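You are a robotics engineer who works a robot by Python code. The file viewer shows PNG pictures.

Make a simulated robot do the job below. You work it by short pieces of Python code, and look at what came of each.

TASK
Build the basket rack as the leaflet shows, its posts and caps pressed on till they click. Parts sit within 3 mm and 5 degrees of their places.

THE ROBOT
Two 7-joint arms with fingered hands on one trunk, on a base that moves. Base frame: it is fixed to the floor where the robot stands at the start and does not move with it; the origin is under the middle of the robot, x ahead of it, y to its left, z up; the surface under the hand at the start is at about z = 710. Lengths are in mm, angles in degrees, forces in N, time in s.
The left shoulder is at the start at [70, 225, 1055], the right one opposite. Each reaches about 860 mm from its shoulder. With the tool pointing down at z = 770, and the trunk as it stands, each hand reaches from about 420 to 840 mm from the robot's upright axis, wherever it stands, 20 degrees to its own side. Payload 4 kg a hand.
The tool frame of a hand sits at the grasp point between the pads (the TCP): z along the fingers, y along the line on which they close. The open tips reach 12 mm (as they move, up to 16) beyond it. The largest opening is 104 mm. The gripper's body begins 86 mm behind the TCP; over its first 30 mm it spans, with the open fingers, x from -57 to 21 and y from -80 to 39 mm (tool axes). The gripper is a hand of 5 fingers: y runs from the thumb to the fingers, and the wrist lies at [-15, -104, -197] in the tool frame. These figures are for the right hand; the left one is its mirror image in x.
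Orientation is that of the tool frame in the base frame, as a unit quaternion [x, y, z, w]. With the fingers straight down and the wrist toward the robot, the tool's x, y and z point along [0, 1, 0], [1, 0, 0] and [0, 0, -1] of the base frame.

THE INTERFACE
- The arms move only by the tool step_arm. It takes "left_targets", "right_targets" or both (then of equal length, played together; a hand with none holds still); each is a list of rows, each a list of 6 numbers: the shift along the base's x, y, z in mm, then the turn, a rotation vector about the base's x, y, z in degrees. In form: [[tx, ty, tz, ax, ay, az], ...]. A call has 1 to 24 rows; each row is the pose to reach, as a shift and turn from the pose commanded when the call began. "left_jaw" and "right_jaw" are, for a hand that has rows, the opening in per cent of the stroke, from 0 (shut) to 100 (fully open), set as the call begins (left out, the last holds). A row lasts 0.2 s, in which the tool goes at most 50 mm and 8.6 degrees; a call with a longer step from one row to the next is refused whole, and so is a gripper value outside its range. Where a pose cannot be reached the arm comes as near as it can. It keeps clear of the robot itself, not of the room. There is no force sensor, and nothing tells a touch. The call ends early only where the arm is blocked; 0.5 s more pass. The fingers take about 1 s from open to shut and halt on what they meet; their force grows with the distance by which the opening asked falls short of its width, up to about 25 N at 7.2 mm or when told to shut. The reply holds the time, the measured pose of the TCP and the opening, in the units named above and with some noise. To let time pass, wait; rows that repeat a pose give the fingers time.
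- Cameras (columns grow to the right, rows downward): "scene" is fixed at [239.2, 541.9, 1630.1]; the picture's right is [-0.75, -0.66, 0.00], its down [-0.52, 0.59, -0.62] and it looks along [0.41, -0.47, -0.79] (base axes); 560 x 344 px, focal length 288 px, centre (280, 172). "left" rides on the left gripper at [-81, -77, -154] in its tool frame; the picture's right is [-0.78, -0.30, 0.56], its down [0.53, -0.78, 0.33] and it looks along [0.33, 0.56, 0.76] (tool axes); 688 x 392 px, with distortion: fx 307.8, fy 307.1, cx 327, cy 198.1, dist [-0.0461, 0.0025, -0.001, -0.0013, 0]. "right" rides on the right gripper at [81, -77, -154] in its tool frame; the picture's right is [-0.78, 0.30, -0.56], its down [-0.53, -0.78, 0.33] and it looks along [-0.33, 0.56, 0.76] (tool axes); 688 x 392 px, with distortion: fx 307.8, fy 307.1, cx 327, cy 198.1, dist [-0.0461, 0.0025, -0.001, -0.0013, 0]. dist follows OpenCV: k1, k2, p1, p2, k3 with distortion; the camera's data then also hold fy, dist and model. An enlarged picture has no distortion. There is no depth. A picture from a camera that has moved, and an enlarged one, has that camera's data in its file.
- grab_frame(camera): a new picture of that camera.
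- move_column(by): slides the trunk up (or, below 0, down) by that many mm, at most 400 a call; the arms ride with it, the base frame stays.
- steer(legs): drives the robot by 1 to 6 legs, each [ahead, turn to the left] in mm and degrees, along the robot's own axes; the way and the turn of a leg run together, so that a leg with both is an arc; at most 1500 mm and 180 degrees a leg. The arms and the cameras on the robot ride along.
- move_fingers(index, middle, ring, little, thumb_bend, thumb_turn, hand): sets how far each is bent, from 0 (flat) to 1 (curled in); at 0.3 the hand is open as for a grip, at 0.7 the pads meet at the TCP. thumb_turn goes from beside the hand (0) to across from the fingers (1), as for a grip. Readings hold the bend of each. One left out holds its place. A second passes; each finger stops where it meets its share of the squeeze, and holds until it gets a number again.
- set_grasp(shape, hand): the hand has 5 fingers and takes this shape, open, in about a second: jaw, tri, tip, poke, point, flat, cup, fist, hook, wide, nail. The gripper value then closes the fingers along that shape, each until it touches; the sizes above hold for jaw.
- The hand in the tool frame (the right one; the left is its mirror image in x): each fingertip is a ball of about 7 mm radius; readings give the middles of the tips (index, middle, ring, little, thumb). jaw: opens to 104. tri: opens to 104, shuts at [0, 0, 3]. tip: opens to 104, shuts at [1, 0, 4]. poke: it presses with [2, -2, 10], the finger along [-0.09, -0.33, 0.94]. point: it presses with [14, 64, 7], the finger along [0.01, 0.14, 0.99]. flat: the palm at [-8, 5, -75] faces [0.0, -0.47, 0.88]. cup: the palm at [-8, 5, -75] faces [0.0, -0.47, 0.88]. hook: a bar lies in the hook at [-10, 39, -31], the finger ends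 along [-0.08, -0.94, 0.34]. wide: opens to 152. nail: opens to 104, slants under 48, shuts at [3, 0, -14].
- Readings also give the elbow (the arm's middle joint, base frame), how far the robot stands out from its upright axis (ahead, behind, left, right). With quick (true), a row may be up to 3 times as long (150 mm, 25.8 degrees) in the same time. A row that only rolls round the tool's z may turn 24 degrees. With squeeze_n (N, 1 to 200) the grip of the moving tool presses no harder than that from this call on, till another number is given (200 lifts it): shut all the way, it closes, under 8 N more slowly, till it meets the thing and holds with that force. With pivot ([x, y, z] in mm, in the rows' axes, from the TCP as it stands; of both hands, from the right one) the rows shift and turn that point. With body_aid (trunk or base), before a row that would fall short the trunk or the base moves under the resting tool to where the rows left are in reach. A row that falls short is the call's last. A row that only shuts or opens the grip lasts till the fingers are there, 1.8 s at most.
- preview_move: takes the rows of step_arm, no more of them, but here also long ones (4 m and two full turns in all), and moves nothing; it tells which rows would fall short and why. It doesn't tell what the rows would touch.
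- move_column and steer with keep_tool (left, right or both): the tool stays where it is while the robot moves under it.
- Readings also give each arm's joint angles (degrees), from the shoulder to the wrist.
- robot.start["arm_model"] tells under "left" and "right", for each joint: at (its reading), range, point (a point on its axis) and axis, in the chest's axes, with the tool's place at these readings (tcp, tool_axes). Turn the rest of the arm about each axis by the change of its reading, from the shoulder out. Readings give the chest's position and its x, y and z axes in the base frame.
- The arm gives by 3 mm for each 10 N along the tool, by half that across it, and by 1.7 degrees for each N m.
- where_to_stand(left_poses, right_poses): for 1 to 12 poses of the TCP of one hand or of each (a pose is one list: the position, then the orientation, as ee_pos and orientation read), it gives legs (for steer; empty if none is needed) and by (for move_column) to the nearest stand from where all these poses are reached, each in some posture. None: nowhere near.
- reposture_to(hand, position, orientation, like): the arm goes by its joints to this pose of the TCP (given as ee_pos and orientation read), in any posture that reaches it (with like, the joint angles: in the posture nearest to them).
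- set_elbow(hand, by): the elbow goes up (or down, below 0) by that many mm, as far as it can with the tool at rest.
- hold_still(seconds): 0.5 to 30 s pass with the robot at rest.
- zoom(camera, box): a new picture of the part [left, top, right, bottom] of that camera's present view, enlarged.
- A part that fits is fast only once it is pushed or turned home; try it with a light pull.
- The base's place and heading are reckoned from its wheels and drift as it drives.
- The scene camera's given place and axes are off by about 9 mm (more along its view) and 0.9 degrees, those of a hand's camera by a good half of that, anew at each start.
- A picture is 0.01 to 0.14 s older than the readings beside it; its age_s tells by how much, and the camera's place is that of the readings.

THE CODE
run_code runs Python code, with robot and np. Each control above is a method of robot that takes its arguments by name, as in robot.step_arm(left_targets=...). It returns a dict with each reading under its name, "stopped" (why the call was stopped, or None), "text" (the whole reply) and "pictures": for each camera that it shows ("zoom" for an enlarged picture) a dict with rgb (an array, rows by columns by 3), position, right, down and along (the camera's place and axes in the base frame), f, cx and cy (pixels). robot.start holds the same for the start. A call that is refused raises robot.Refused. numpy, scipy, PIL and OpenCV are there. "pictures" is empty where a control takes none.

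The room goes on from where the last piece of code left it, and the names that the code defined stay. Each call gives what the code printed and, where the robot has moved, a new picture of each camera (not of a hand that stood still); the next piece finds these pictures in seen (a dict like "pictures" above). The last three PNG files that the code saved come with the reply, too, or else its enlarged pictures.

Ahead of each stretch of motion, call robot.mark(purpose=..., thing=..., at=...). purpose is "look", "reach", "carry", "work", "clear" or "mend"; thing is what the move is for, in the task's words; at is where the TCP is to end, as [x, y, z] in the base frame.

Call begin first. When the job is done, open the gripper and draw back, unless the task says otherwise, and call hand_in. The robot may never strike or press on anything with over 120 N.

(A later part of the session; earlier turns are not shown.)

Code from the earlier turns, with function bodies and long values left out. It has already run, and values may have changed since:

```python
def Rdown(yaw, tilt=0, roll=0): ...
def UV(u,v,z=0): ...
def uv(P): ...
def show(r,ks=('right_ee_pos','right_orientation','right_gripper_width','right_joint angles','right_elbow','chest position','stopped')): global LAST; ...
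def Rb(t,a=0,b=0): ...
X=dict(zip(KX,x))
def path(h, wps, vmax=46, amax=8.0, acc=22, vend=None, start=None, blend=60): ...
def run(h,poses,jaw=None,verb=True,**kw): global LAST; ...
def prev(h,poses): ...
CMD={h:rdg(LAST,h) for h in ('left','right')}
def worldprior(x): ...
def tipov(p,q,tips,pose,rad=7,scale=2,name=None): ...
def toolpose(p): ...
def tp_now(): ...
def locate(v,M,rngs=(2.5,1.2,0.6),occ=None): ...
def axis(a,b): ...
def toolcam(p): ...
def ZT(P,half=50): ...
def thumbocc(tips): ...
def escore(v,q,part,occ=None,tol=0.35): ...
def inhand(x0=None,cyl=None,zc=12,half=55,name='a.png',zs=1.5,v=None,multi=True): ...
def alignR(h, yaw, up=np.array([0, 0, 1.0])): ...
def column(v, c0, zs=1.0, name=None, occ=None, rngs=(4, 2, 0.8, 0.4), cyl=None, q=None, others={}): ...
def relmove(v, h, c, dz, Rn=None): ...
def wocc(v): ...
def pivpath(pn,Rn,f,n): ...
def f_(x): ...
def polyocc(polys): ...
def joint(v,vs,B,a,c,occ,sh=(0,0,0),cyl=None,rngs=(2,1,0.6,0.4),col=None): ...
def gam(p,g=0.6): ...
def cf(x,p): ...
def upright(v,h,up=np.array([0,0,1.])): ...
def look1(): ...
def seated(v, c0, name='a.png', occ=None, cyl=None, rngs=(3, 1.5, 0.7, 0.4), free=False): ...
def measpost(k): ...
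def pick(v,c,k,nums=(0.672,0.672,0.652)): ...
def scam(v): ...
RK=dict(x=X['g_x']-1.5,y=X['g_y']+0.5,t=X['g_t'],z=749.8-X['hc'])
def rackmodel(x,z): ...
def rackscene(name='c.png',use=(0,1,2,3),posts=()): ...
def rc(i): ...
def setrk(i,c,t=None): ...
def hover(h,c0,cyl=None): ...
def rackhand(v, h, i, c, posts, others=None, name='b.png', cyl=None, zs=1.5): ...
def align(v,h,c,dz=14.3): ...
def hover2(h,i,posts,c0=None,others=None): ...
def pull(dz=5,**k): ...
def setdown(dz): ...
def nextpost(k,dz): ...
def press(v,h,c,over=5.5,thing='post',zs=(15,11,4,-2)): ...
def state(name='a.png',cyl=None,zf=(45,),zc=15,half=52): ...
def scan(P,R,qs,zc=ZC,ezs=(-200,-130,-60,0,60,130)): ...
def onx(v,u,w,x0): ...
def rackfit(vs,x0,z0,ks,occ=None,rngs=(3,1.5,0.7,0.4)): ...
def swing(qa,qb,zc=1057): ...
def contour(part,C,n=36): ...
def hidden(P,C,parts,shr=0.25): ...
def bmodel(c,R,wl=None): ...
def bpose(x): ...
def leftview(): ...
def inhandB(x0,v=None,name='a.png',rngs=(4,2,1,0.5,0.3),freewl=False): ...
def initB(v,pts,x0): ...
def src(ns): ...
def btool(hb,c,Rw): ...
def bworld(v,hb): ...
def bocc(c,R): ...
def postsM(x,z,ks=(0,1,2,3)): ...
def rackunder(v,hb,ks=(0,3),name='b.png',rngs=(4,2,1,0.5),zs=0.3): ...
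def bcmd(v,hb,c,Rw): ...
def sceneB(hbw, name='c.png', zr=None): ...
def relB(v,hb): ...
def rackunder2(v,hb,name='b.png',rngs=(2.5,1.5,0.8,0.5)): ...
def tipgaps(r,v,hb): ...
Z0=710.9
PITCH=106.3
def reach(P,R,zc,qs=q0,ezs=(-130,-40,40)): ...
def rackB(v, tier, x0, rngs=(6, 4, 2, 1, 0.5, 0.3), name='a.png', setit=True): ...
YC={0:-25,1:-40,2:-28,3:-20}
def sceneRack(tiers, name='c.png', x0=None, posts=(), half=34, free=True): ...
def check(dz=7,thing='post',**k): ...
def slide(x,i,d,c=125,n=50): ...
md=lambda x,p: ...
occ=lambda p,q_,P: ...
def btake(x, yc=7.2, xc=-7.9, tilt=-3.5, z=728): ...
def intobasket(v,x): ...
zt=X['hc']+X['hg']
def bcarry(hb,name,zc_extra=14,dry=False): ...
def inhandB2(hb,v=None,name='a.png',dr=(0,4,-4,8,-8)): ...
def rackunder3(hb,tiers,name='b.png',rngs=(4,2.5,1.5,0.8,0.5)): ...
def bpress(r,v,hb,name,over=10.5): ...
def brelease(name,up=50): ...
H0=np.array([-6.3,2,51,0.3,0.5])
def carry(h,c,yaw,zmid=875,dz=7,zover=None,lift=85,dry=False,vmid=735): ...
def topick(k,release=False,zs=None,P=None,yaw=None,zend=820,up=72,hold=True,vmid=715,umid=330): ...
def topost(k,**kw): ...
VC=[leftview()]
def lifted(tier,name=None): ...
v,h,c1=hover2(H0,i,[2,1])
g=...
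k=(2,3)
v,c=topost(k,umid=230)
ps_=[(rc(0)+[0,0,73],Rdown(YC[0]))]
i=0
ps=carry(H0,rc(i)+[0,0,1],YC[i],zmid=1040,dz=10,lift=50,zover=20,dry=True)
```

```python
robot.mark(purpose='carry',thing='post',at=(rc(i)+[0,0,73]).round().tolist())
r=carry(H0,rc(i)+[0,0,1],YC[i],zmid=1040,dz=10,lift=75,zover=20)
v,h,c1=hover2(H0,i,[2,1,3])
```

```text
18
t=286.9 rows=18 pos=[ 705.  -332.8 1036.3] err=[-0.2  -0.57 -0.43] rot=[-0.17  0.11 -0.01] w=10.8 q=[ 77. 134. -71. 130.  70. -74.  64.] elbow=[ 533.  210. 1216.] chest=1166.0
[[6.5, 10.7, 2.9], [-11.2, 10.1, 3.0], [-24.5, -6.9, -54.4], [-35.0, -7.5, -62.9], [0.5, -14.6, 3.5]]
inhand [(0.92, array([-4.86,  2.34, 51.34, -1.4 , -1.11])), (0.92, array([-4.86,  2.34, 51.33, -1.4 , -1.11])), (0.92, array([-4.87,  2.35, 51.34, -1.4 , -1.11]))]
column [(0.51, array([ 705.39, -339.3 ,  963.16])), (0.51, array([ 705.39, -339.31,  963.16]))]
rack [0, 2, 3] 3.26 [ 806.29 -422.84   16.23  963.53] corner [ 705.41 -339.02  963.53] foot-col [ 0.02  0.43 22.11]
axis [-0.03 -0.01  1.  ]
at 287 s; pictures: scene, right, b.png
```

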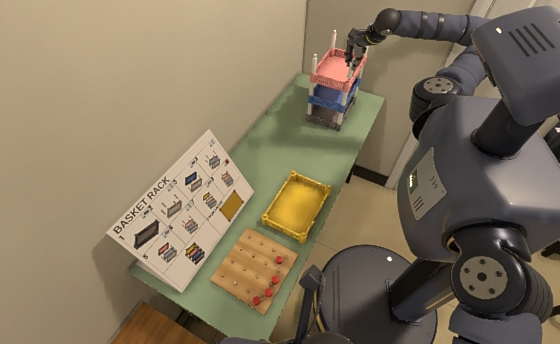

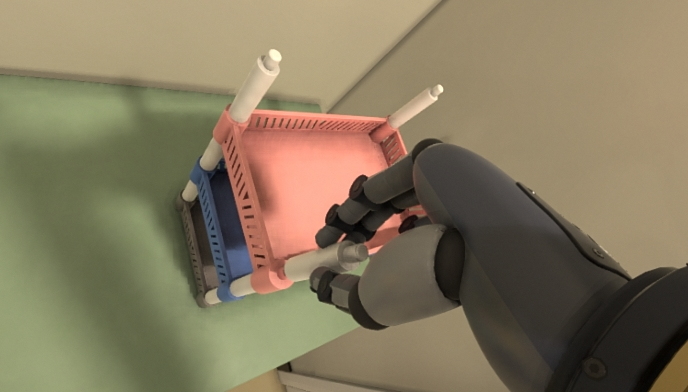

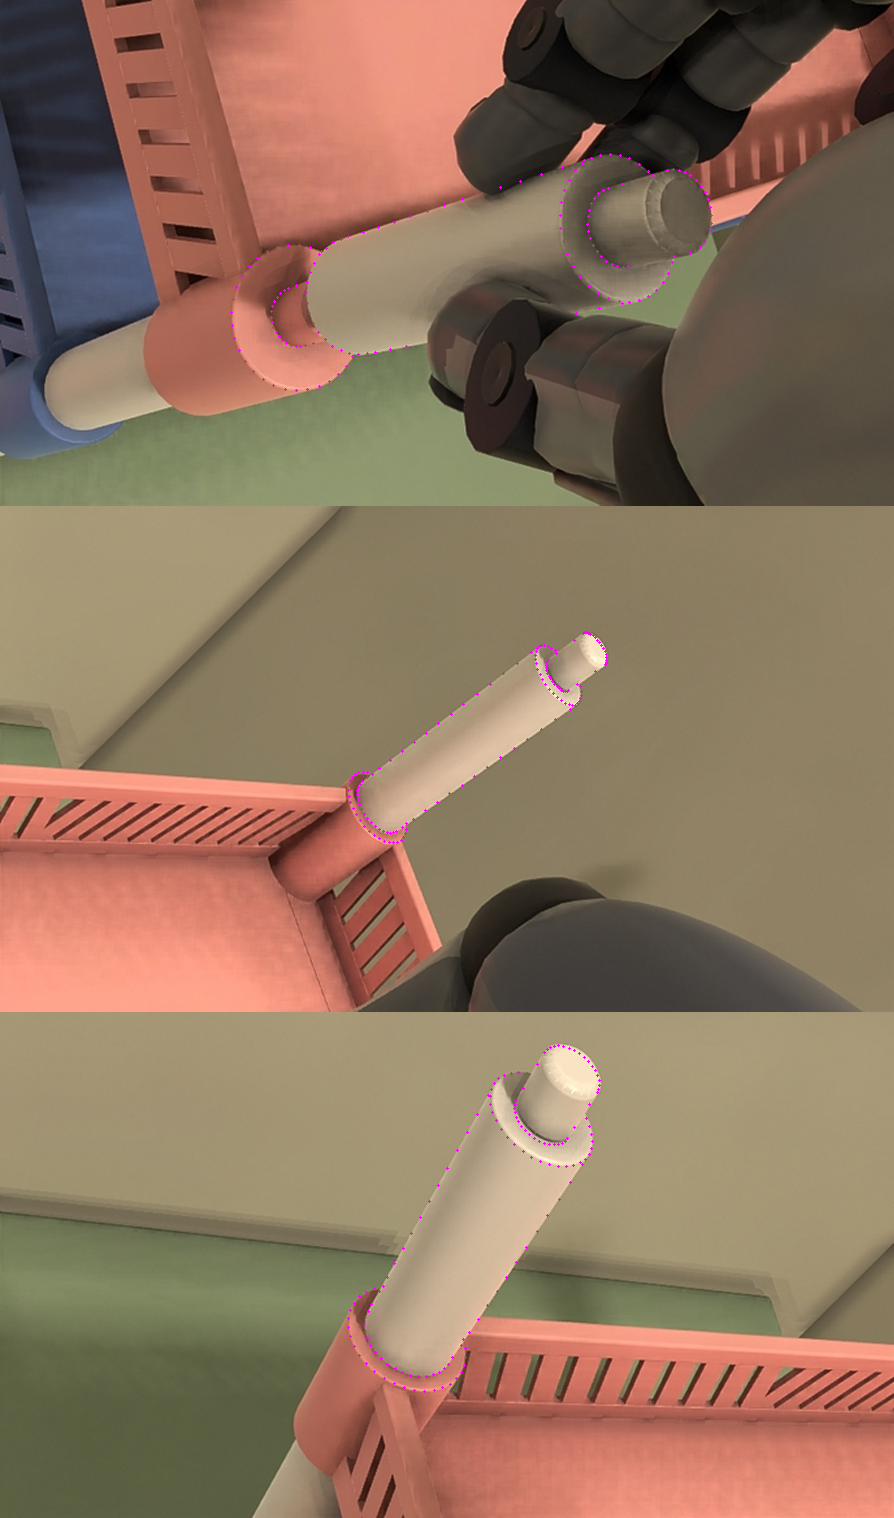

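```python
press(v,h,c1)
v,h2,g=state(zf=(45,49))
if g<1.0:
    v,h2,g=check(7.5,zf=(45,49),name='b.png');x0=lifted(2)
```

```text
t=288.4 rows=5 pos=[ 707.  -333.2 1010.9] err=[ 0.1  -1.21  1.88] rot=[-0.24 -0.31 -0.16] w=13.8 q=[ 76. 132. -75. 130.  66. -72.  67.] elbow=[ 537.  220. 1223.] chest=1165.9
[[4.9, 13.0, 4.9], [-11.7, 11.5, 5.5], [-24.5, -6.9, -54.4], [-35.0, -7.5, -62.9], [0.5, -14.6, 3.5]]
gap 0.78 scores 0.86 0.84 inhand [-5.53  2.38 46.95 -1.36 -0.47] foot [ 705.41 -338.36  963.61] axis [ 0. -0.  1.]
t=289.3 rows=2 pos=[ 707.  -332.5 1016.1] err=[ 0.1  -0.51 -0.42] rot=[-0.01 -0.03 -0.17] w=13.4 q=[ 76. 132. -74. 130.  67. -73.  66.] elbow=[ 538.  220. 1218.] chest=1166.0
[[6.1, 12.9, 5.3], [-10.7, 11.2, 4.8], [-24.5, -6.9, -54.4], [-35.0, -7.5, -62.9], [0.5, -15.3, 4.1]]
gap 0.72 scores 0.88 0.85 inhand [-4.34  1.29 47.15 -1.81  0.41] foot [ 705.05 -337.3   969.57] axis [ 0.01 -0.02  1.  ]
n 509 med|r| mm 0.22 inl 0.62
scene: rack [ 804.16 -421.29   16.07] basket rel [ 0.29 -0.32  1.94] [-0.54  0.97 -0.08]
corner lifts [5.05 1.38 0.   3.66]
at 289 s; pictures: scene, right, a.png, b.png
```

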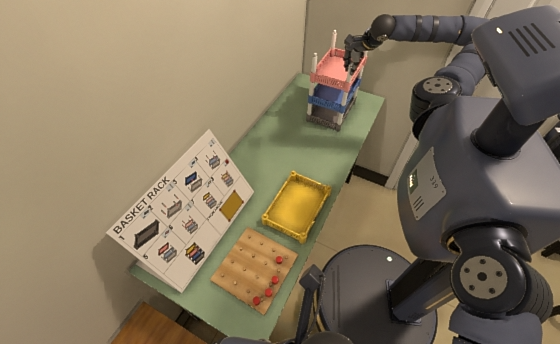

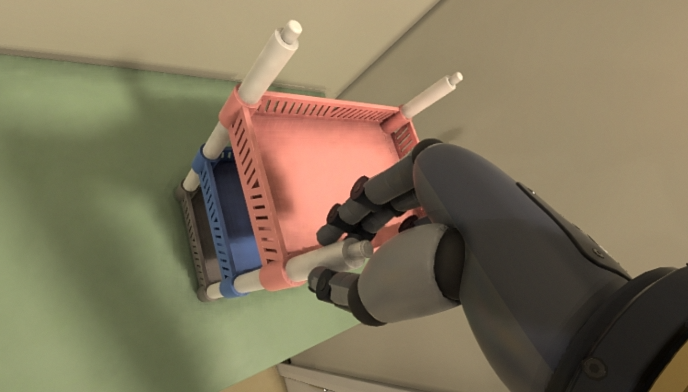

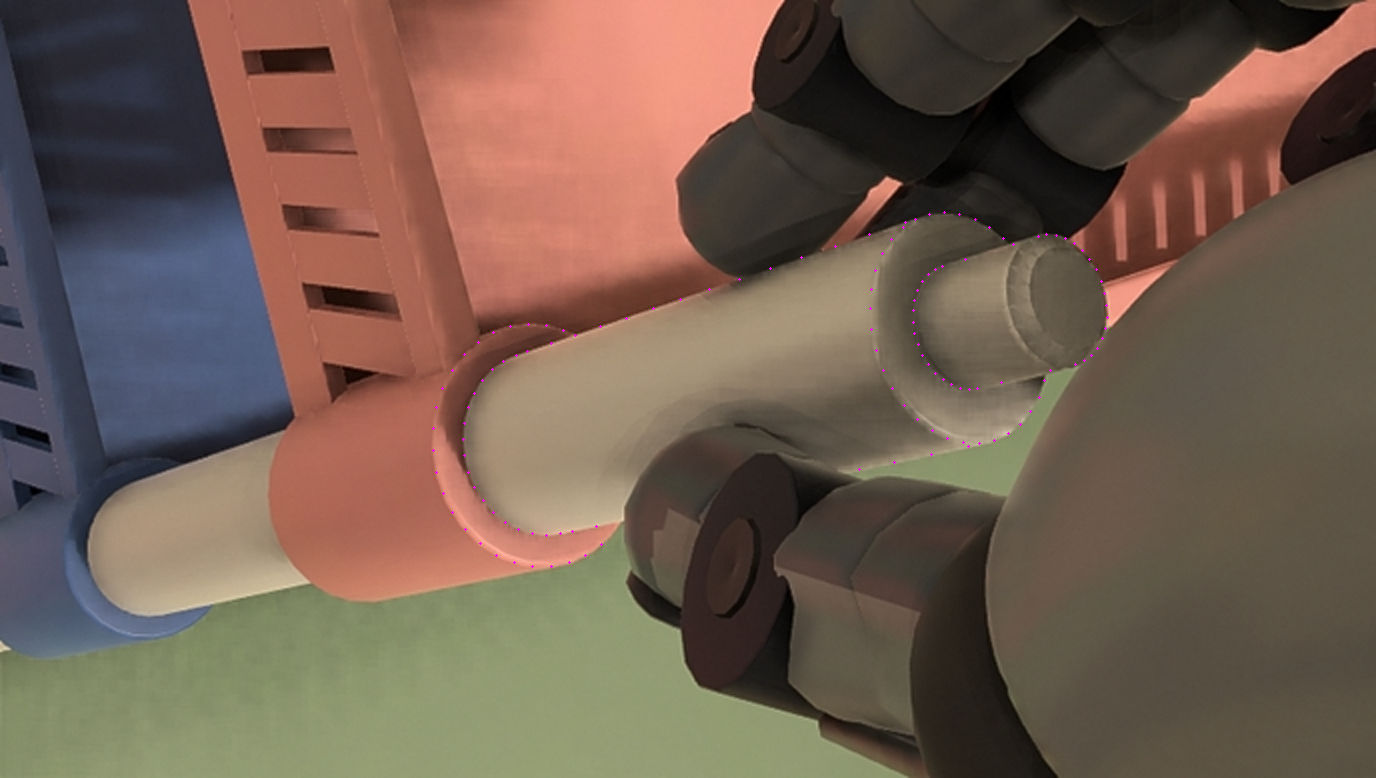

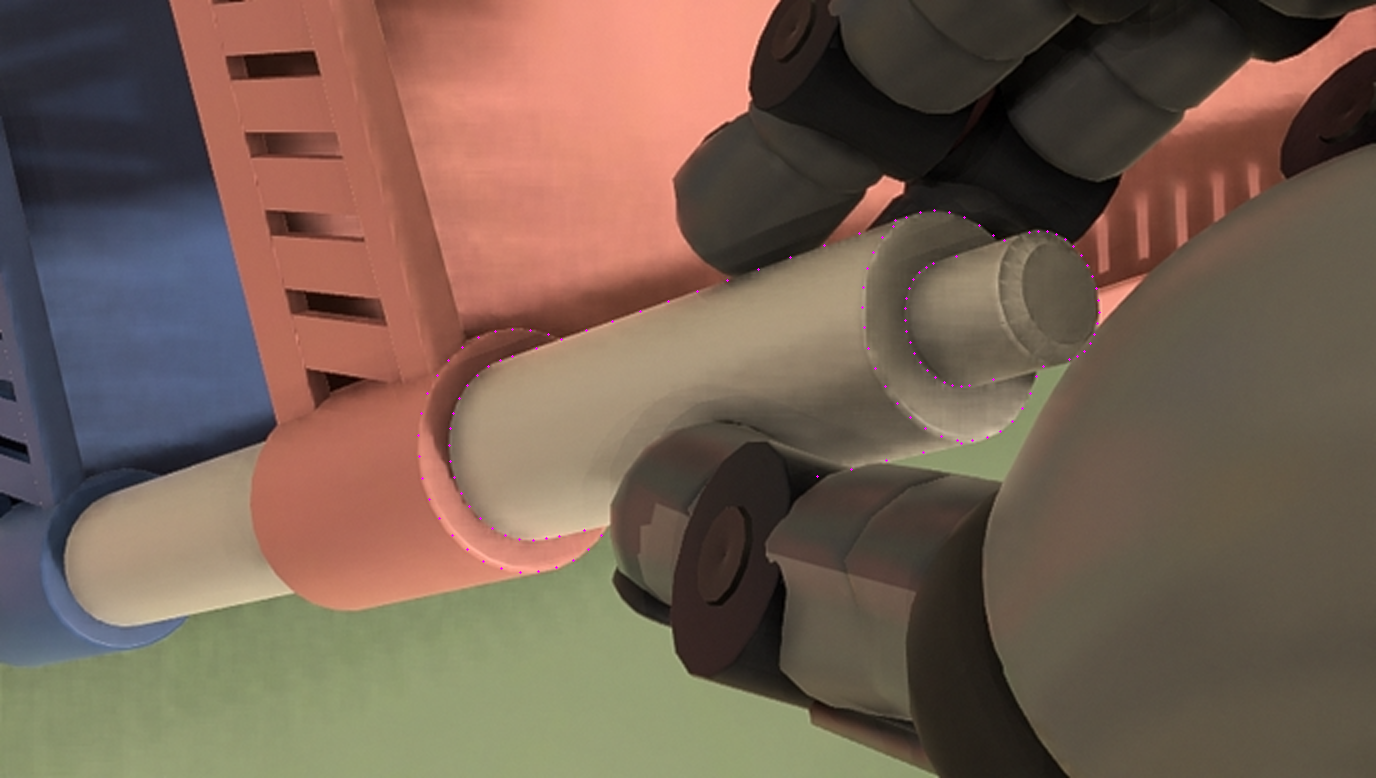

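```python
setdown(6.5)
x0=lifted(2);RK.update(x=x0[0]+2,y=x0[1]+1,t=x0[2])
def btake(x,yc=7.2,xc=-5.2,tilt=-3.5,z=728):
    R=Rdown(x[2],tilt);Rw=Rb(x[2])
    return np.r_[x[0],x[1],z]+Rw@[xc,-yc,0],R
xy_=np.array([X['y_x'],X['y_y'],X['y_t'],711.])
pk,Rk=btake(xy_);print(pk,uv(pk))
p0,R0=CMD['right']
ps=[(p0,R0)]+path('right',[(p0+[0,0,68],R0,22),(UV(330,690,1050),None,120),(pk+[10,-10,120],None,60),(pk+[0,0,42],Rk)],vmax=49.5,acc=25,vend=20)
print([uv(p_).round().tolist() for p_,R_ in ps])
prev('right',ps+[(pk,Rk)])
q_=np.array(LAST['right_joint angles'])
for p_,R_ in ps[2::2]: print(uv(p_).round(),reach(p_,R_,1165,qs=q_,ezs=(-20,)))
```

```text
t=290.0 rows=1 pos=[ 707.3 -332.9 1010.3] err=[ 0.4  -0.91  0.28] rot=[-0.04 -0.18 -0.16] w=13.4 q=[ 76. 132. -75. 130.  66. -72.  67.] elbow=[ 538.  220. 1218.] chest=1166.0
n 461 med|r| mm 0.201 inl 0.6
scene: rack [ 803.83 -420.91   16.  ] basket rel [ 0.78  0.09 -0.34] [-0.06  0.02 -0.04]
corner lifts [0.23 0.16 0.   0.07]
[562.87 104.88 728.  ] [ 40.39 571.14 728.  ]
[[499.0, 600.0, 1010.0], [499.0, 600.0, 1035.0], [487.0, 607.0, 1075.0], [444.0, 630.0, 1069.0], [401.0, 652.0, 1061.0], [357.0, 666.0, 1049.0], [313.0, 670.0, 1029.0], [271.0, 664.0, 1005.0], [232.0, 651.0, 979.0], [195.0, 636.0, 952.0], [158.0, 621.0, 924.0], [120.0, 606.0, 897.0], [84.0, 591.0, 869.0], [56.0, 579.0, 831.0], [43.0, 573.0, 789.0], [40.0, 571.0, 770.0]]
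right hand would fall short: row 11 (row 11: joint 4 at its end (1 is at the shoulder); short by 24.0 mm and 2.0 degrees; another posture of the arm reaches the last pose; with body_aid the robot looks for a place from which the rows are in reach)
right fingertips at the last pose, as now bent (base frame): [[573.0, 114.0, 722.0], [576.0, 97.0, 722.0], [566.0, 80.0, 783.0], [568.0, 69.0, 790.0], [547.0, 102.0, 725.0]]
[ 487.  607. 1075.] ['e0 m16 [90, 125, -67, 128, 72, -93, 59] el[549, 253, 1172]']
[ 401.  652. 1061.] ['e0 m13 [80, 112, -62, 131, 71, -93, 71] el[552, 330, 1193]']
[ 313.  670. 1029.] ['e0 m9 [62, 100, -50, 135, 67, -93, 82] el[538, 405, 1195]']
[232. 651. 979.] ['e0 m2 [125, 85, -122, 142, 59, -94, 96] el[510, 471, 1181]']
[158. 621. 924.] ['e6 m1 [98, 69, -108, 143, 52, -94, 111] el[451, 547, 1178]']
[ 84. 591. 869.] ['e0 m3 [95, 49, -119, 141, 44, -92, 128] el[355, 611, 1176]']
[ 43. 573. 789.] ['e0 m12 [83, 38, -123, 132, 32, -89, 131] el[299, 626, 1120]']
at 290 s; pictures: scene, right, 1147_zoom.png
```

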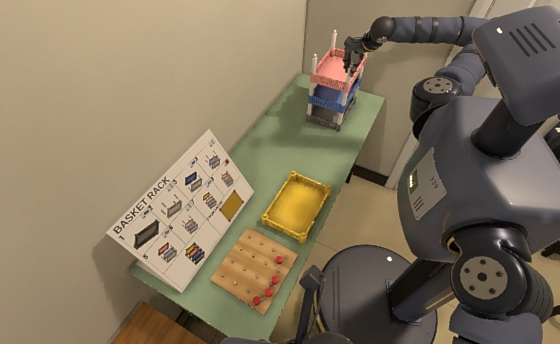

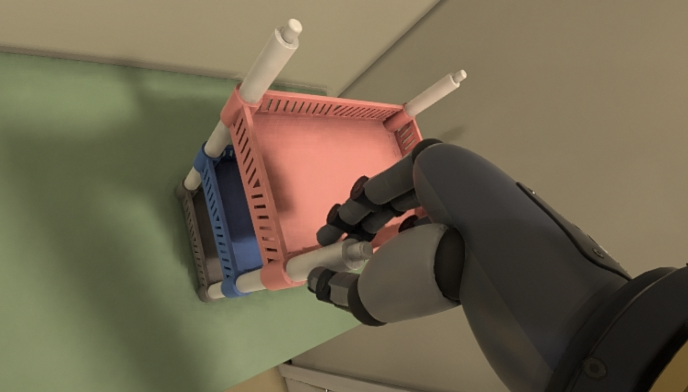

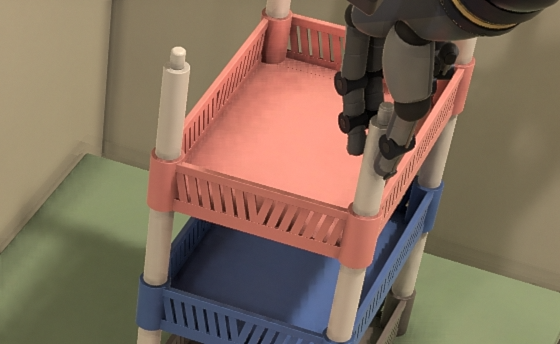

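```python
ps=[(p0,R0)]+path('right',[(p0+[0,0,68],R0,22),(UV(340,715,1050),None,120),(UV(170,690,870),None,90),(pk+[6,-4,68],None,30),(pk+[0,0,42],Rk)],vmax=49.5,acc=25,vend=20)
print([uv(p_).round().tolist() for p_,R_ in ps])
prev('right',ps+[(pk,Rk)])
for p_,R_ in ps[2::2]: print(uv(p_).round(),reach(p_,R_,1165,qs=q_,ezs=(-20,)))
```

```text
[[499.0, 600.0, 1010.0], [499.0, 600.0, 1034.0], [490.0, 607.0, 1075.0], [452.0, 634.0, 1070.0], [415.0, 661.0, 1063.0], [376.0, 684.0, 1051.0], [337.0, 698.0, 1030.0], [300.0, 705.0, 1003.0], [265.0, 704.0, 971.0], [233.0, 699.0, 937.0], [201.0, 692.0, 905.0], [168.0, 677.0, 875.0], [135.0, 656.0, 850.0], [103.0, 628.0, 830.0], [71.0, 599.0, 811.0], [46.0, 576.0, 787.0], [40.0, 571.0, 770.0]]
every row is in reach
right fingertips at the last pose, as now bent (base frame): [[573.0, 114.0, 722.0], [576.0, 97.0, 722.0], [566.0, 80.0, 783.0], [568.0, 69.0, 790.0], [547.0, 102.0, 725.0]]
[ 490.  607. 1075.] ['e0 m17 [91, 125, -67, 127, 71, -93, 59] el[549, 252, 1170]']
[ 415.  661. 1063.] ['e0 m16 [82, 112, -63, 128, 70, -92, 69] el[552, 332, 1189]']
[ 337.  698. 1030.] ['e0 m16 [74, 98, -61, 128, 65, -92, 77] el[538, 408, 1183]']
[265. 704. 971.] ['e0 m13 [58, 88, -56, 131, 56, -91, 85] el[515, 462, 1158]']
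[201. 692. 905.] ['e0 m12 [75, 78, -86, 132, 46, -87, 95] el[484, 510, 1143]']
[135. 656. 850.] ['e0 m11 [85, 64, -110, 133, 38, -85, 110] el[429, 565, 1145]']
[ 71. 599. 811.] ['e0 m10 [87, 46, -122, 134, 34, -87, 127] el[341, 615, 1140]']
[ 40. 571. 770.] ['e0 m14 [80, 38, -123, 130, 29, -88, 131] el[296, 624, 1105]']
at 290 s; pictures: scene
```

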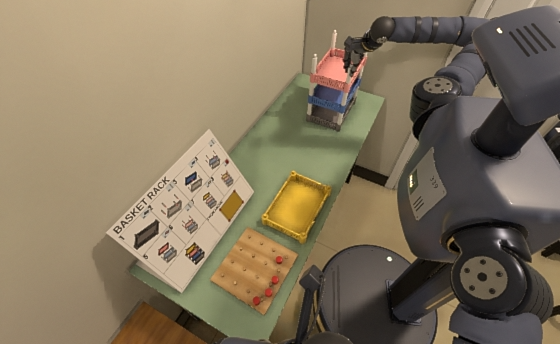

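```python
robot.mark(purpose='reach',thing='yellow basket',at=pk.round().tolist())
r=run('right',ps,jaw=100);print(r['right_fingertips'])
r=robot.set_grasp(shape='jaw',hand='right');show(r,('time_s','right_fingertips','right_bend'))
v=leftview()
xy_=rackB(v,0,xy_,rngs=(6,4,2,1,0.5,0.4),setit=False)
xs=sceneRack(2,posts=(0,1,2,3),free=False,half=48)
```

```text
t=295.4 rows=17 pos=[563.4 104.3 770.7] err=[ 0.53 -0.58  0.7 ] rot=[-0.26 -0.18  0.08] w=103.5 q=[ 43.  44. -83. 130.  15. -99. 103.] elbow=[356. 550. 980.] chest=1163.8
[[8.4, 58.5, 3.5], [-8.9, 57.9, 4.4], [-24.5, -6.9, -54.4], [-35.0, -7.5, -62.9], [0.3, -59.6, 1.7]]
{'time_s': 296.3, 'right_fingertips': [[6.7, 58.4, 3.9], [-11.1, 58.7, 3.3], [-28.4, 54.2, 0.3], [-43.0, 46.5, -14.4], [0.3, -59.6, 1.7]], 'right_bend': [0.3, 0.3, 0.34, 0.42, 0.3, 0.97]}
n 247 med|r| mm 0.066 inl 0.98
top basket [570.59 102.06  14.77 711.61]
n 810 med|r| mm 0.318 inl 0.48
scene rack x,y,t,tilts,dz,gaps [ 804.19 -421.03   16.09    0.04    0.02    0.     -0.15    0.32]
at 296 s; pictures: scene, right, a.png, c.png
```

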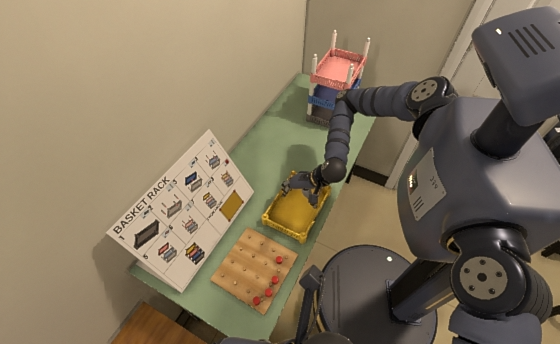

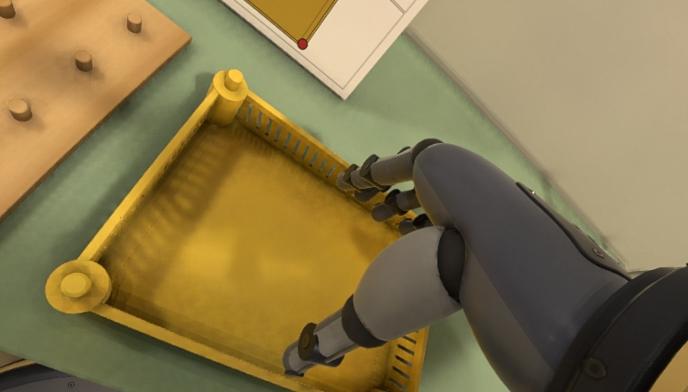

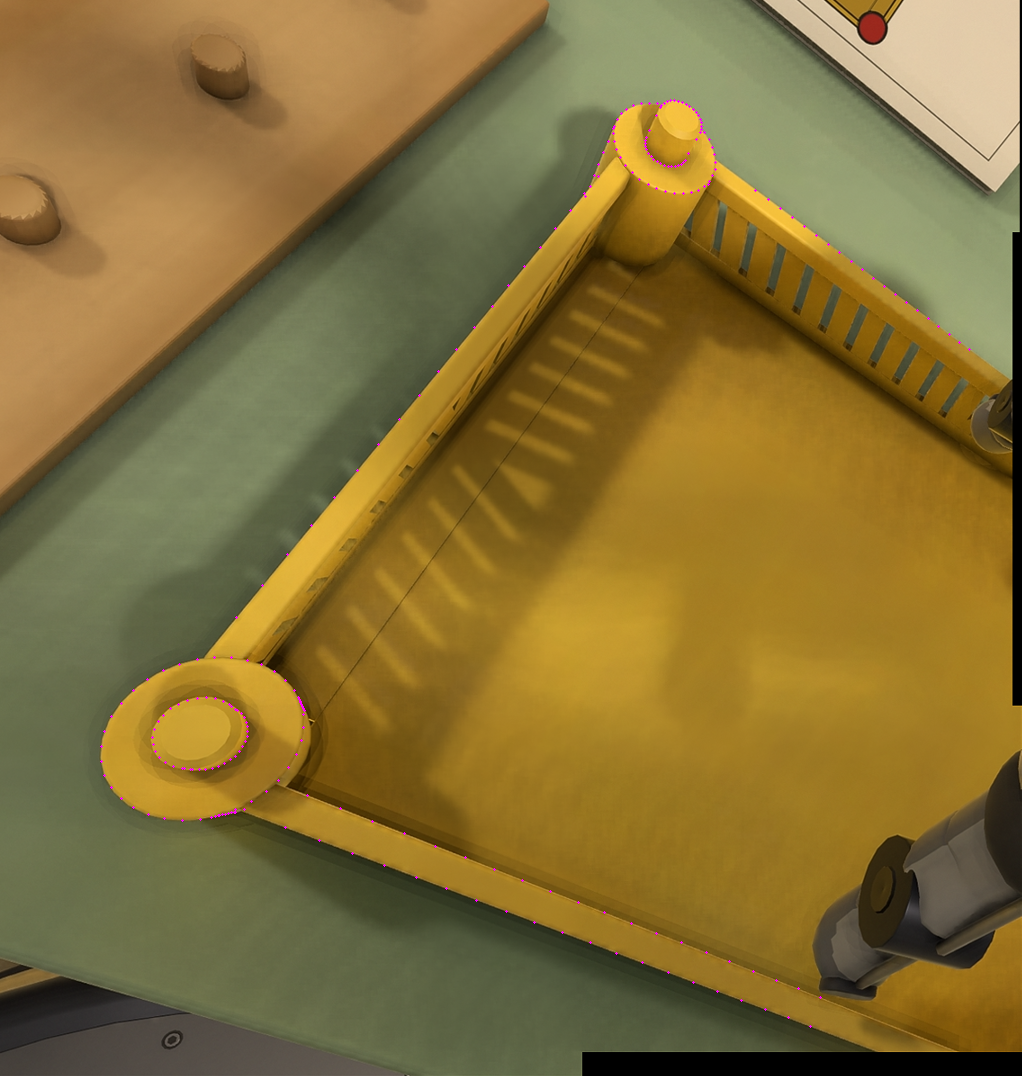

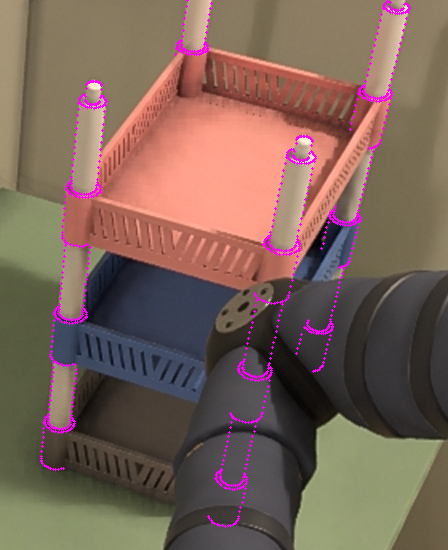

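```python
def intobasket(v,x):
    pk,Rk=btake(x,z=x[3]+17.3);p,R=toolpose(v);pc,Rc=CMD['right'];pn=pc+(pk-p);Rn=Rk@R.T@Rc;dz=pc[2]-pn[2]
    r=run('right',[(pn+[0,0,z],Rn) for z in (dz-8,dz*0.45,6,0)])
    r=robot.move_fingers(index=0.10,middle=0.13,ring=0.10,hand='right');show(r,('time_s','right_ee_pos','right_bend','right_fingertips'))
    if max(r['right_bend'][0],r['right_bend'][2])>0.115:
        r=robot.hold_still(seconds=0.6);show(r,('time_s','right_ee_pos','right_bend','right_fingertips'))
    return r
r=intobasket(v,xy_)
hb0=np.array([-5.2,19.5,16,-3.5,0,-1])
v,hb=inhandB2(hb0);L=tipgaps(r,v,hb)
```

```text
t=297.6 rows=4 pos=[562.5 105.2 729.2] err=[-0.14  0.23  1.46] rot=[-0.14 -0.4  -0.15] w=103.6 q=[ 40.  44. -86. 124.  10. -94. 104.] elbow=[357. 542. 968.] chest=1164.3
{'time_s': 298.9, 'right_ee_pos': [562.6, 104.3, 727.9], 'right_bend': [0.11, 0.13, 0.1, 0.3, 0.33, 0.99], 'right_fingertips': [[9.3, 84.0, -11.6], [-12.3, 87.2, -5.1], [-31.3, 87.4, -12.9], [-43.3, 57.3, -18.6], [-1.1, -51.0, 4.0]]}
score 0.91
n 245 med|r| mm 0.051 inl 0.99
basket in hand [-6.52 20.53 11.61 -5.43 -0.22 -1.13]
tips in basket [[-11.5, 66.8, 17.0], [10.1, 69.0, 10.2], [29.1, 69.5, 17.9], [40.6, 39.9, 26.4], [-3.8, -69.2, 14.2]]
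at 299 s; pictures: scene, right, a.png
```

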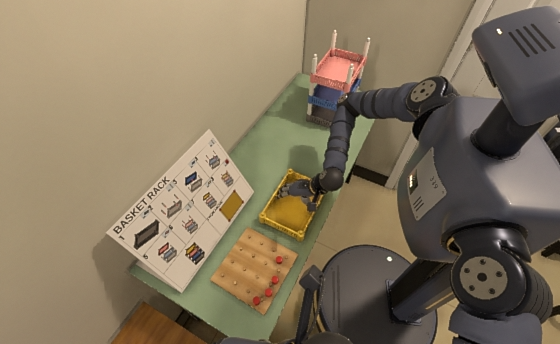

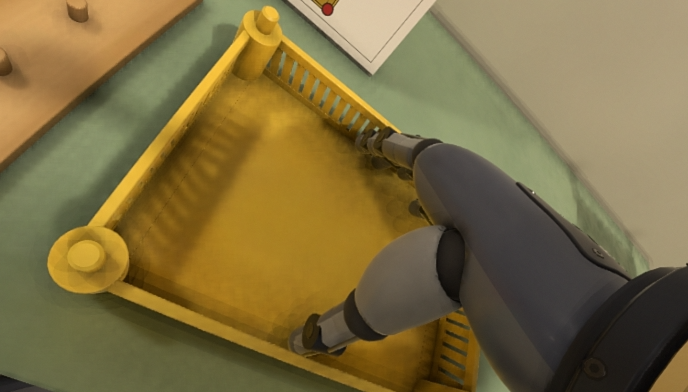

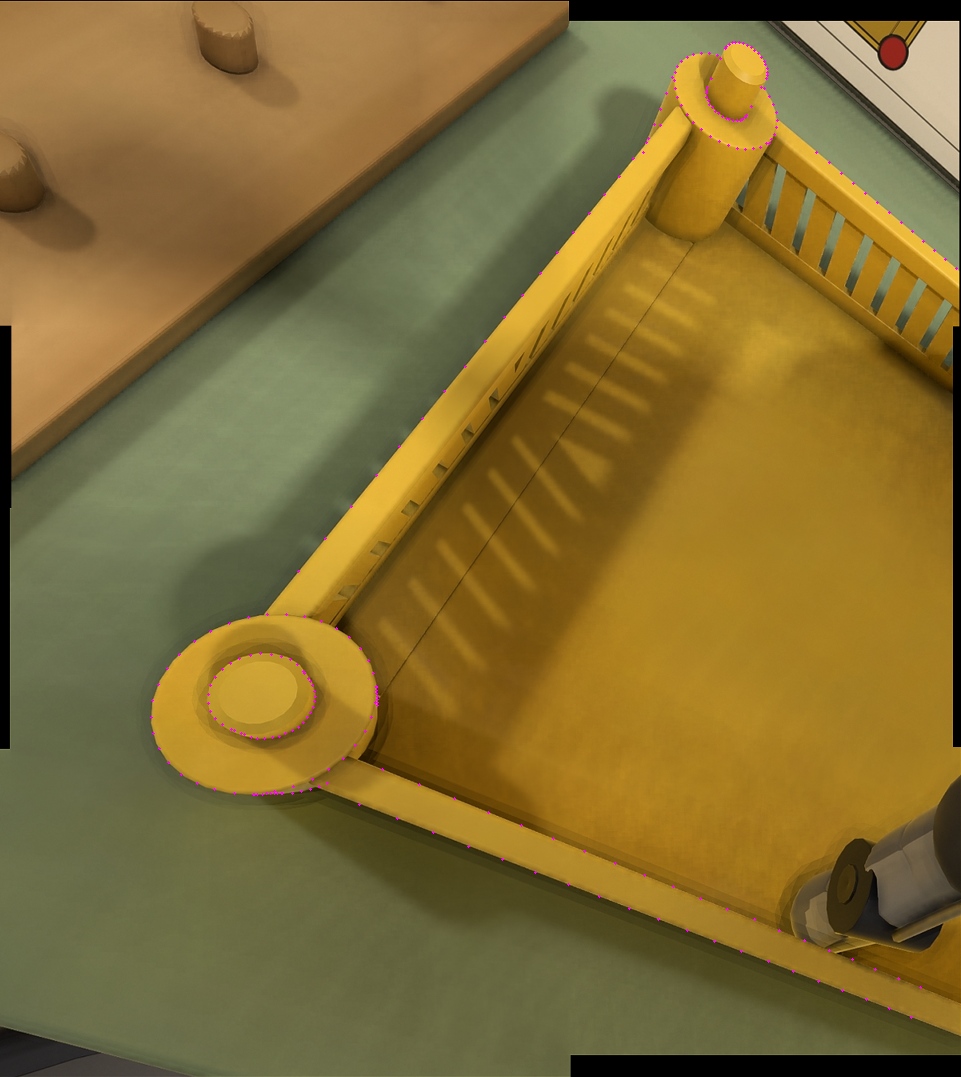

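```python
p0,R0=CMD['right']
robot.mark(purpose='carry',thing='yellow basket',at=(p0+[0,0,25]).round().tolist())
r=run('right',[(p0+[0,0,z],R0) for z in (5,15,25)]);show(r,('right_ee_pos','right_bend','right_fingertips'))
hbp=hb.copy();v,hb=inhandB2(hb,name=None);L=tipgaps(r,v,hb)
RK.update(x=806.5,y=-420.5,t=16.1,z=Z0+2*106.0)
Rw=Rb(RK['t']);cB=np.array([RK['x'],RK['y'],RK['z']+PITCH])
pt,Rt=btool(hb,cB+Rw@[28,14,34],Rw);p0,R0=CMD['right']
ps=path('right',[(UV(75,600,800),None,40),(UV(170,695,880),None,90),(UV(315,725,pt[2]+25),None,50),(pt+[0,0,14]-60*UV(1,0,0),Rt),(pt,Rt)],vmax=46,acc=14)
print(len(ps),[uv(p_).round().tolist() for p_,R_ in ps]);prev('right',ps+[(pt+[0,0,-50]-Rw@[28,14,0],Rt)])
```

```text
t=300.0 rows=3 pos=[563.8 106.2 752.6] err=[ 1.16  1.23 -0.14] rot=[-0.19 -0.08 -0.15] w=122.9 q=[ 41.  44. -84. 128.  13. -97. 103.] elbow=[359. 543. 978.] chest=1165.0
{'right_ee_pos': [563.8, 106.2, 752.6], 'right_bend': [0.11, 0.14, 0.11, 0.3, 0.33, 0.99], 'right_fingertips': [[9.2, 83.3, -10.8], [-11.8, 85.1, -3.2], [-31.7, 85.7, -13.0], [-43.3, 57.3, -18.6], [-0.1, -53.2, 2.8]]}
score 0.93
n 249 med|r| mm 0.05 inl 1.0
basket in hand [-4.41 17.9  15.09 -2.6   1.17 -1.87]
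tips in basket [[-9.0, 68.0, 22.6], [12.2, 68.8, 15.4], [31.9, 69.2, 25.6], [42.4, 40.7, 32.7], [-4.0, -69.2, 15.4]]
20 [[48.0, 577.0, 763.0], [62.0, 590.0, 782.0], [86.0, 611.0, 808.0], [113.0, 638.0, 832.0], [141.0, 665.0, 857.0], [168.0, 685.0, 887.0], [195.0, 698.0, 921.0], [220.0, 705.0, 958.0], [245.0, 710.0, 995.0], [269.0, 716.0, 1033.0], [294.0, 720.0, 1071.0], [330.0, 720.0, 1097.0], [374.0, 713.0, 1101.0], [419.0, 704.0, 1100.0], [463.0, 695.0, 1098.0], [507.0, 686.0, 1096.0], [552.0, 678.0, 1093.0], [592.0, 673.0, 1087.0], [620.0, 672.0, 1082.0], [633.0, 672.0, 1079.0]]
every row is in reach
right fingertips at the last pose, as now bent (base frame): [[868.0, -391.0, 1036.0], [874.0, -411.0, 1028.0], [879.0, -429.0, 1039.0], [855.0, -447.0, 1046.0], [737.0, -433.0, 1028.0]]
at 300 s; pictures: scene, right, 1182_zoom.png, 1183_zoom.png, 1184_zoom.png
```

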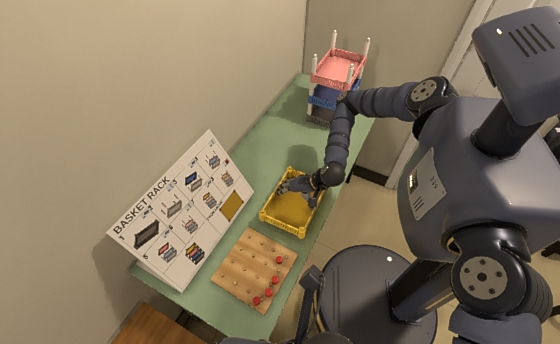

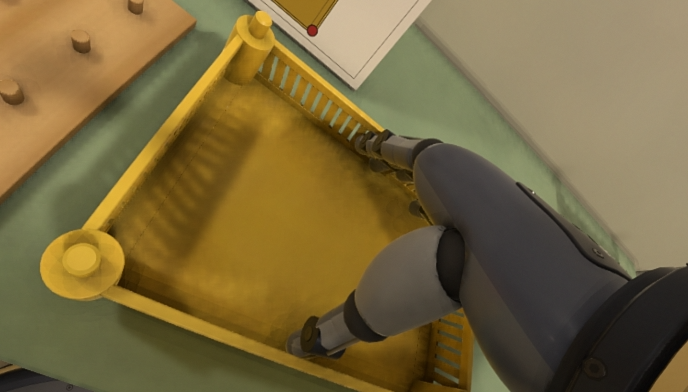

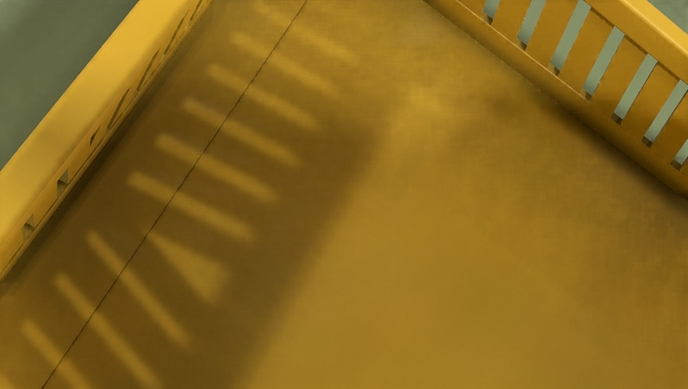

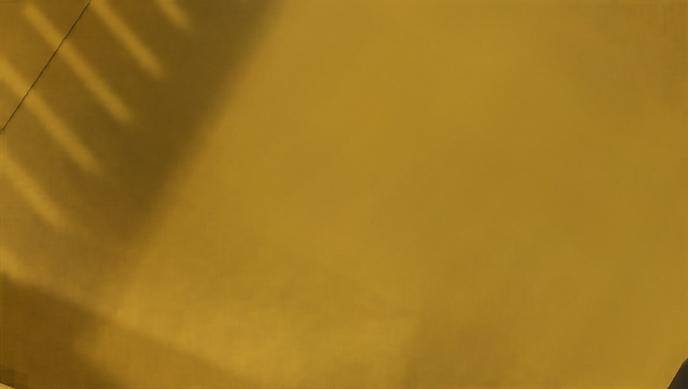

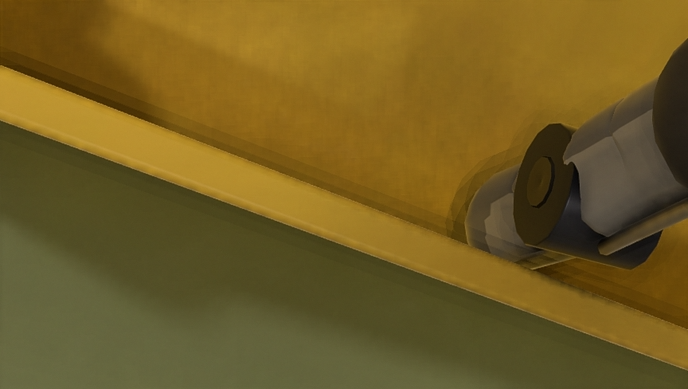

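```python
creep=np.array([0.5,-0.04,0.03,0.07,1.2,-0.08])
hba=hb+creep*3
pt,Rt=btool(hba,cB+Rw@[28,14,36],Rw)
ps=path('right',[(UV(75,600,800),None,40),(UV(170,695,880),None,90),(UV(315,725,pt[2]+22),None,50),(pt+[0,0,12]-60*UV(1,0,0),Rt),(pt,Rt)],vmax=46,acc=14)
robot.mark(purpose='carry',thing='yellow basket',at=ps[-1][0].round().tolist())
r=run('right',ps);show(r,('right_ee_pos','right_bend','right_fingertips'))
v=leftview()
v,hb2=inhandB2(hba,v=v,name=None);L=tipgaps(r,v,hb2);print('creep/s',(hb2-hb)/(r['time_s']-300.0))
xx=rackunder(v,hb2,ks=(0,3))
```

```text
t=304.7 rows=20 pos=[ 810.3 -444.1 1080.5] err=[ 0.25 -0.52 -0.28] rot=[ 0.04 -0.09 -0.32] w=123.3 q=[ 82. 119. -66.  84.  94. -72. -12.] elbow=[ 553.  290. 1192.] chest=1164.8
{'right_ee_pos': [810.3, -444.1, 1080.5], 'right_bend': [0.11, 0.14, 0.1, 0.3, 0.33, 0.99], 'right_fingertips': [[11.1, 83.4, -11.1], [-11.7, 86.6, -3.8], [-31.2, 85.7, -13.4], [-43.3, 57.3, -18.6], [1.0, -54.3, 3.1]]}
score 0.38
n 117 med|r| mm 0.116 inl 0.88
basket in hand [-3.59  9.38  7.64  5.76  2.83 -3.44]
tips in basket [[-8.4, 73.6, 25.7], [14.9, 76.1, 19.9], [33.8, 73.0, 30.2], [43.9, 43.5, 33.1], [-5.5, -62.4, -1.9]]
creep/s [ 0.18 -1.81 -1.58  1.78  0.35 -0.33]
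n 173 med|r| mm 0.054 inl 0.9
rack [ 808.44 -420.04   16.16  924.03]
at 305 s; pictures: scene, right, b.png
```

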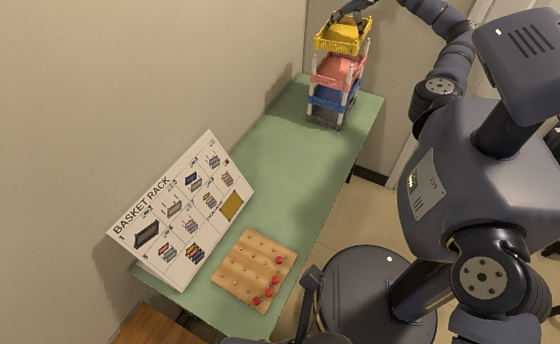

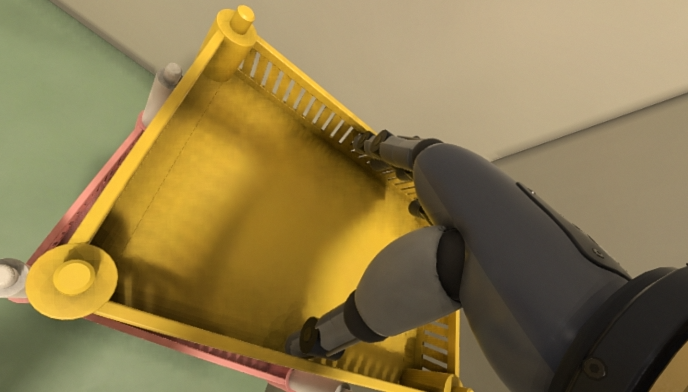

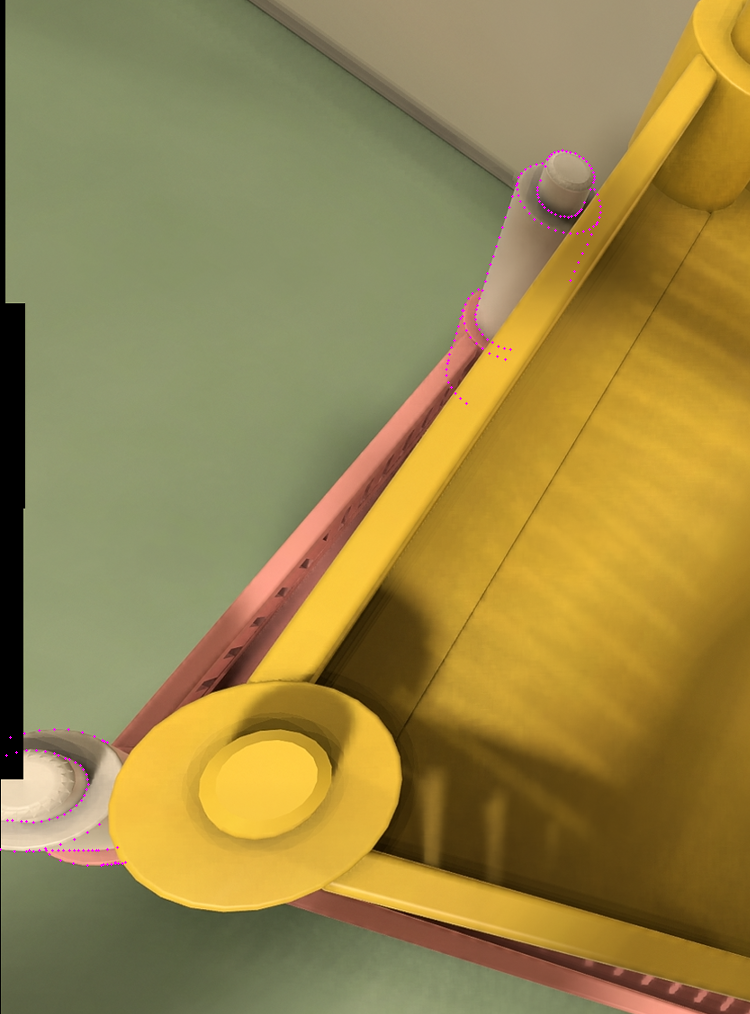

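```python
f=seen['right'];f['cam']='right'
x_=initB(f,{(0,zt):(74,277),(3,zt):(246,12),(0,X['hc']):(72,281),(3,X['hc']):(236,27)},[0,16,15,-2.6,3,-6]);print(x_)
v,hb2=inhandB2(x_,v=v,dr=(0,2,-2,4,-4));L=tipgaps(r,v,hb2)
xx=rackunder(v,hb2,ks=(0,1,3));RK.update(x=xx[0],y=xx[1],t=xx[2],z=xx[3]);relB(v,hb2)
```

```text
[ 2.75 15.48 17.54  1.31  4.95 -6.22]
score 0.98
n 271 med|r| mm 0.065 inl 1.0
basket in hand [ 2.47 16.57 18.41  0.29  4.81 -5.99]
tips in basket [[-1.1, 68.2, 29.6], [22.5, 69.0, 24.2], [40.9, 66.1, 35.4], [49.5, 36.6, 41.3], [-4.2, -69.8, 15.0]]
n 264 med|r| mm 0.068 inl 0.88
rack [ 808.35 -420.08   16.13  924.16]
hand: basket rel [23.74 12.19 31.09] [-2.79  0.12  3.47]
  corner 0 [28.39  5.84 35.04]
  corner 1 [27.99 18.98 34.28]
  corner 2 [19.09 18.54 27.15]
  corner 3 [19.49  5.4  27.91]
at 305 s; pictures: a.png, b.png
```

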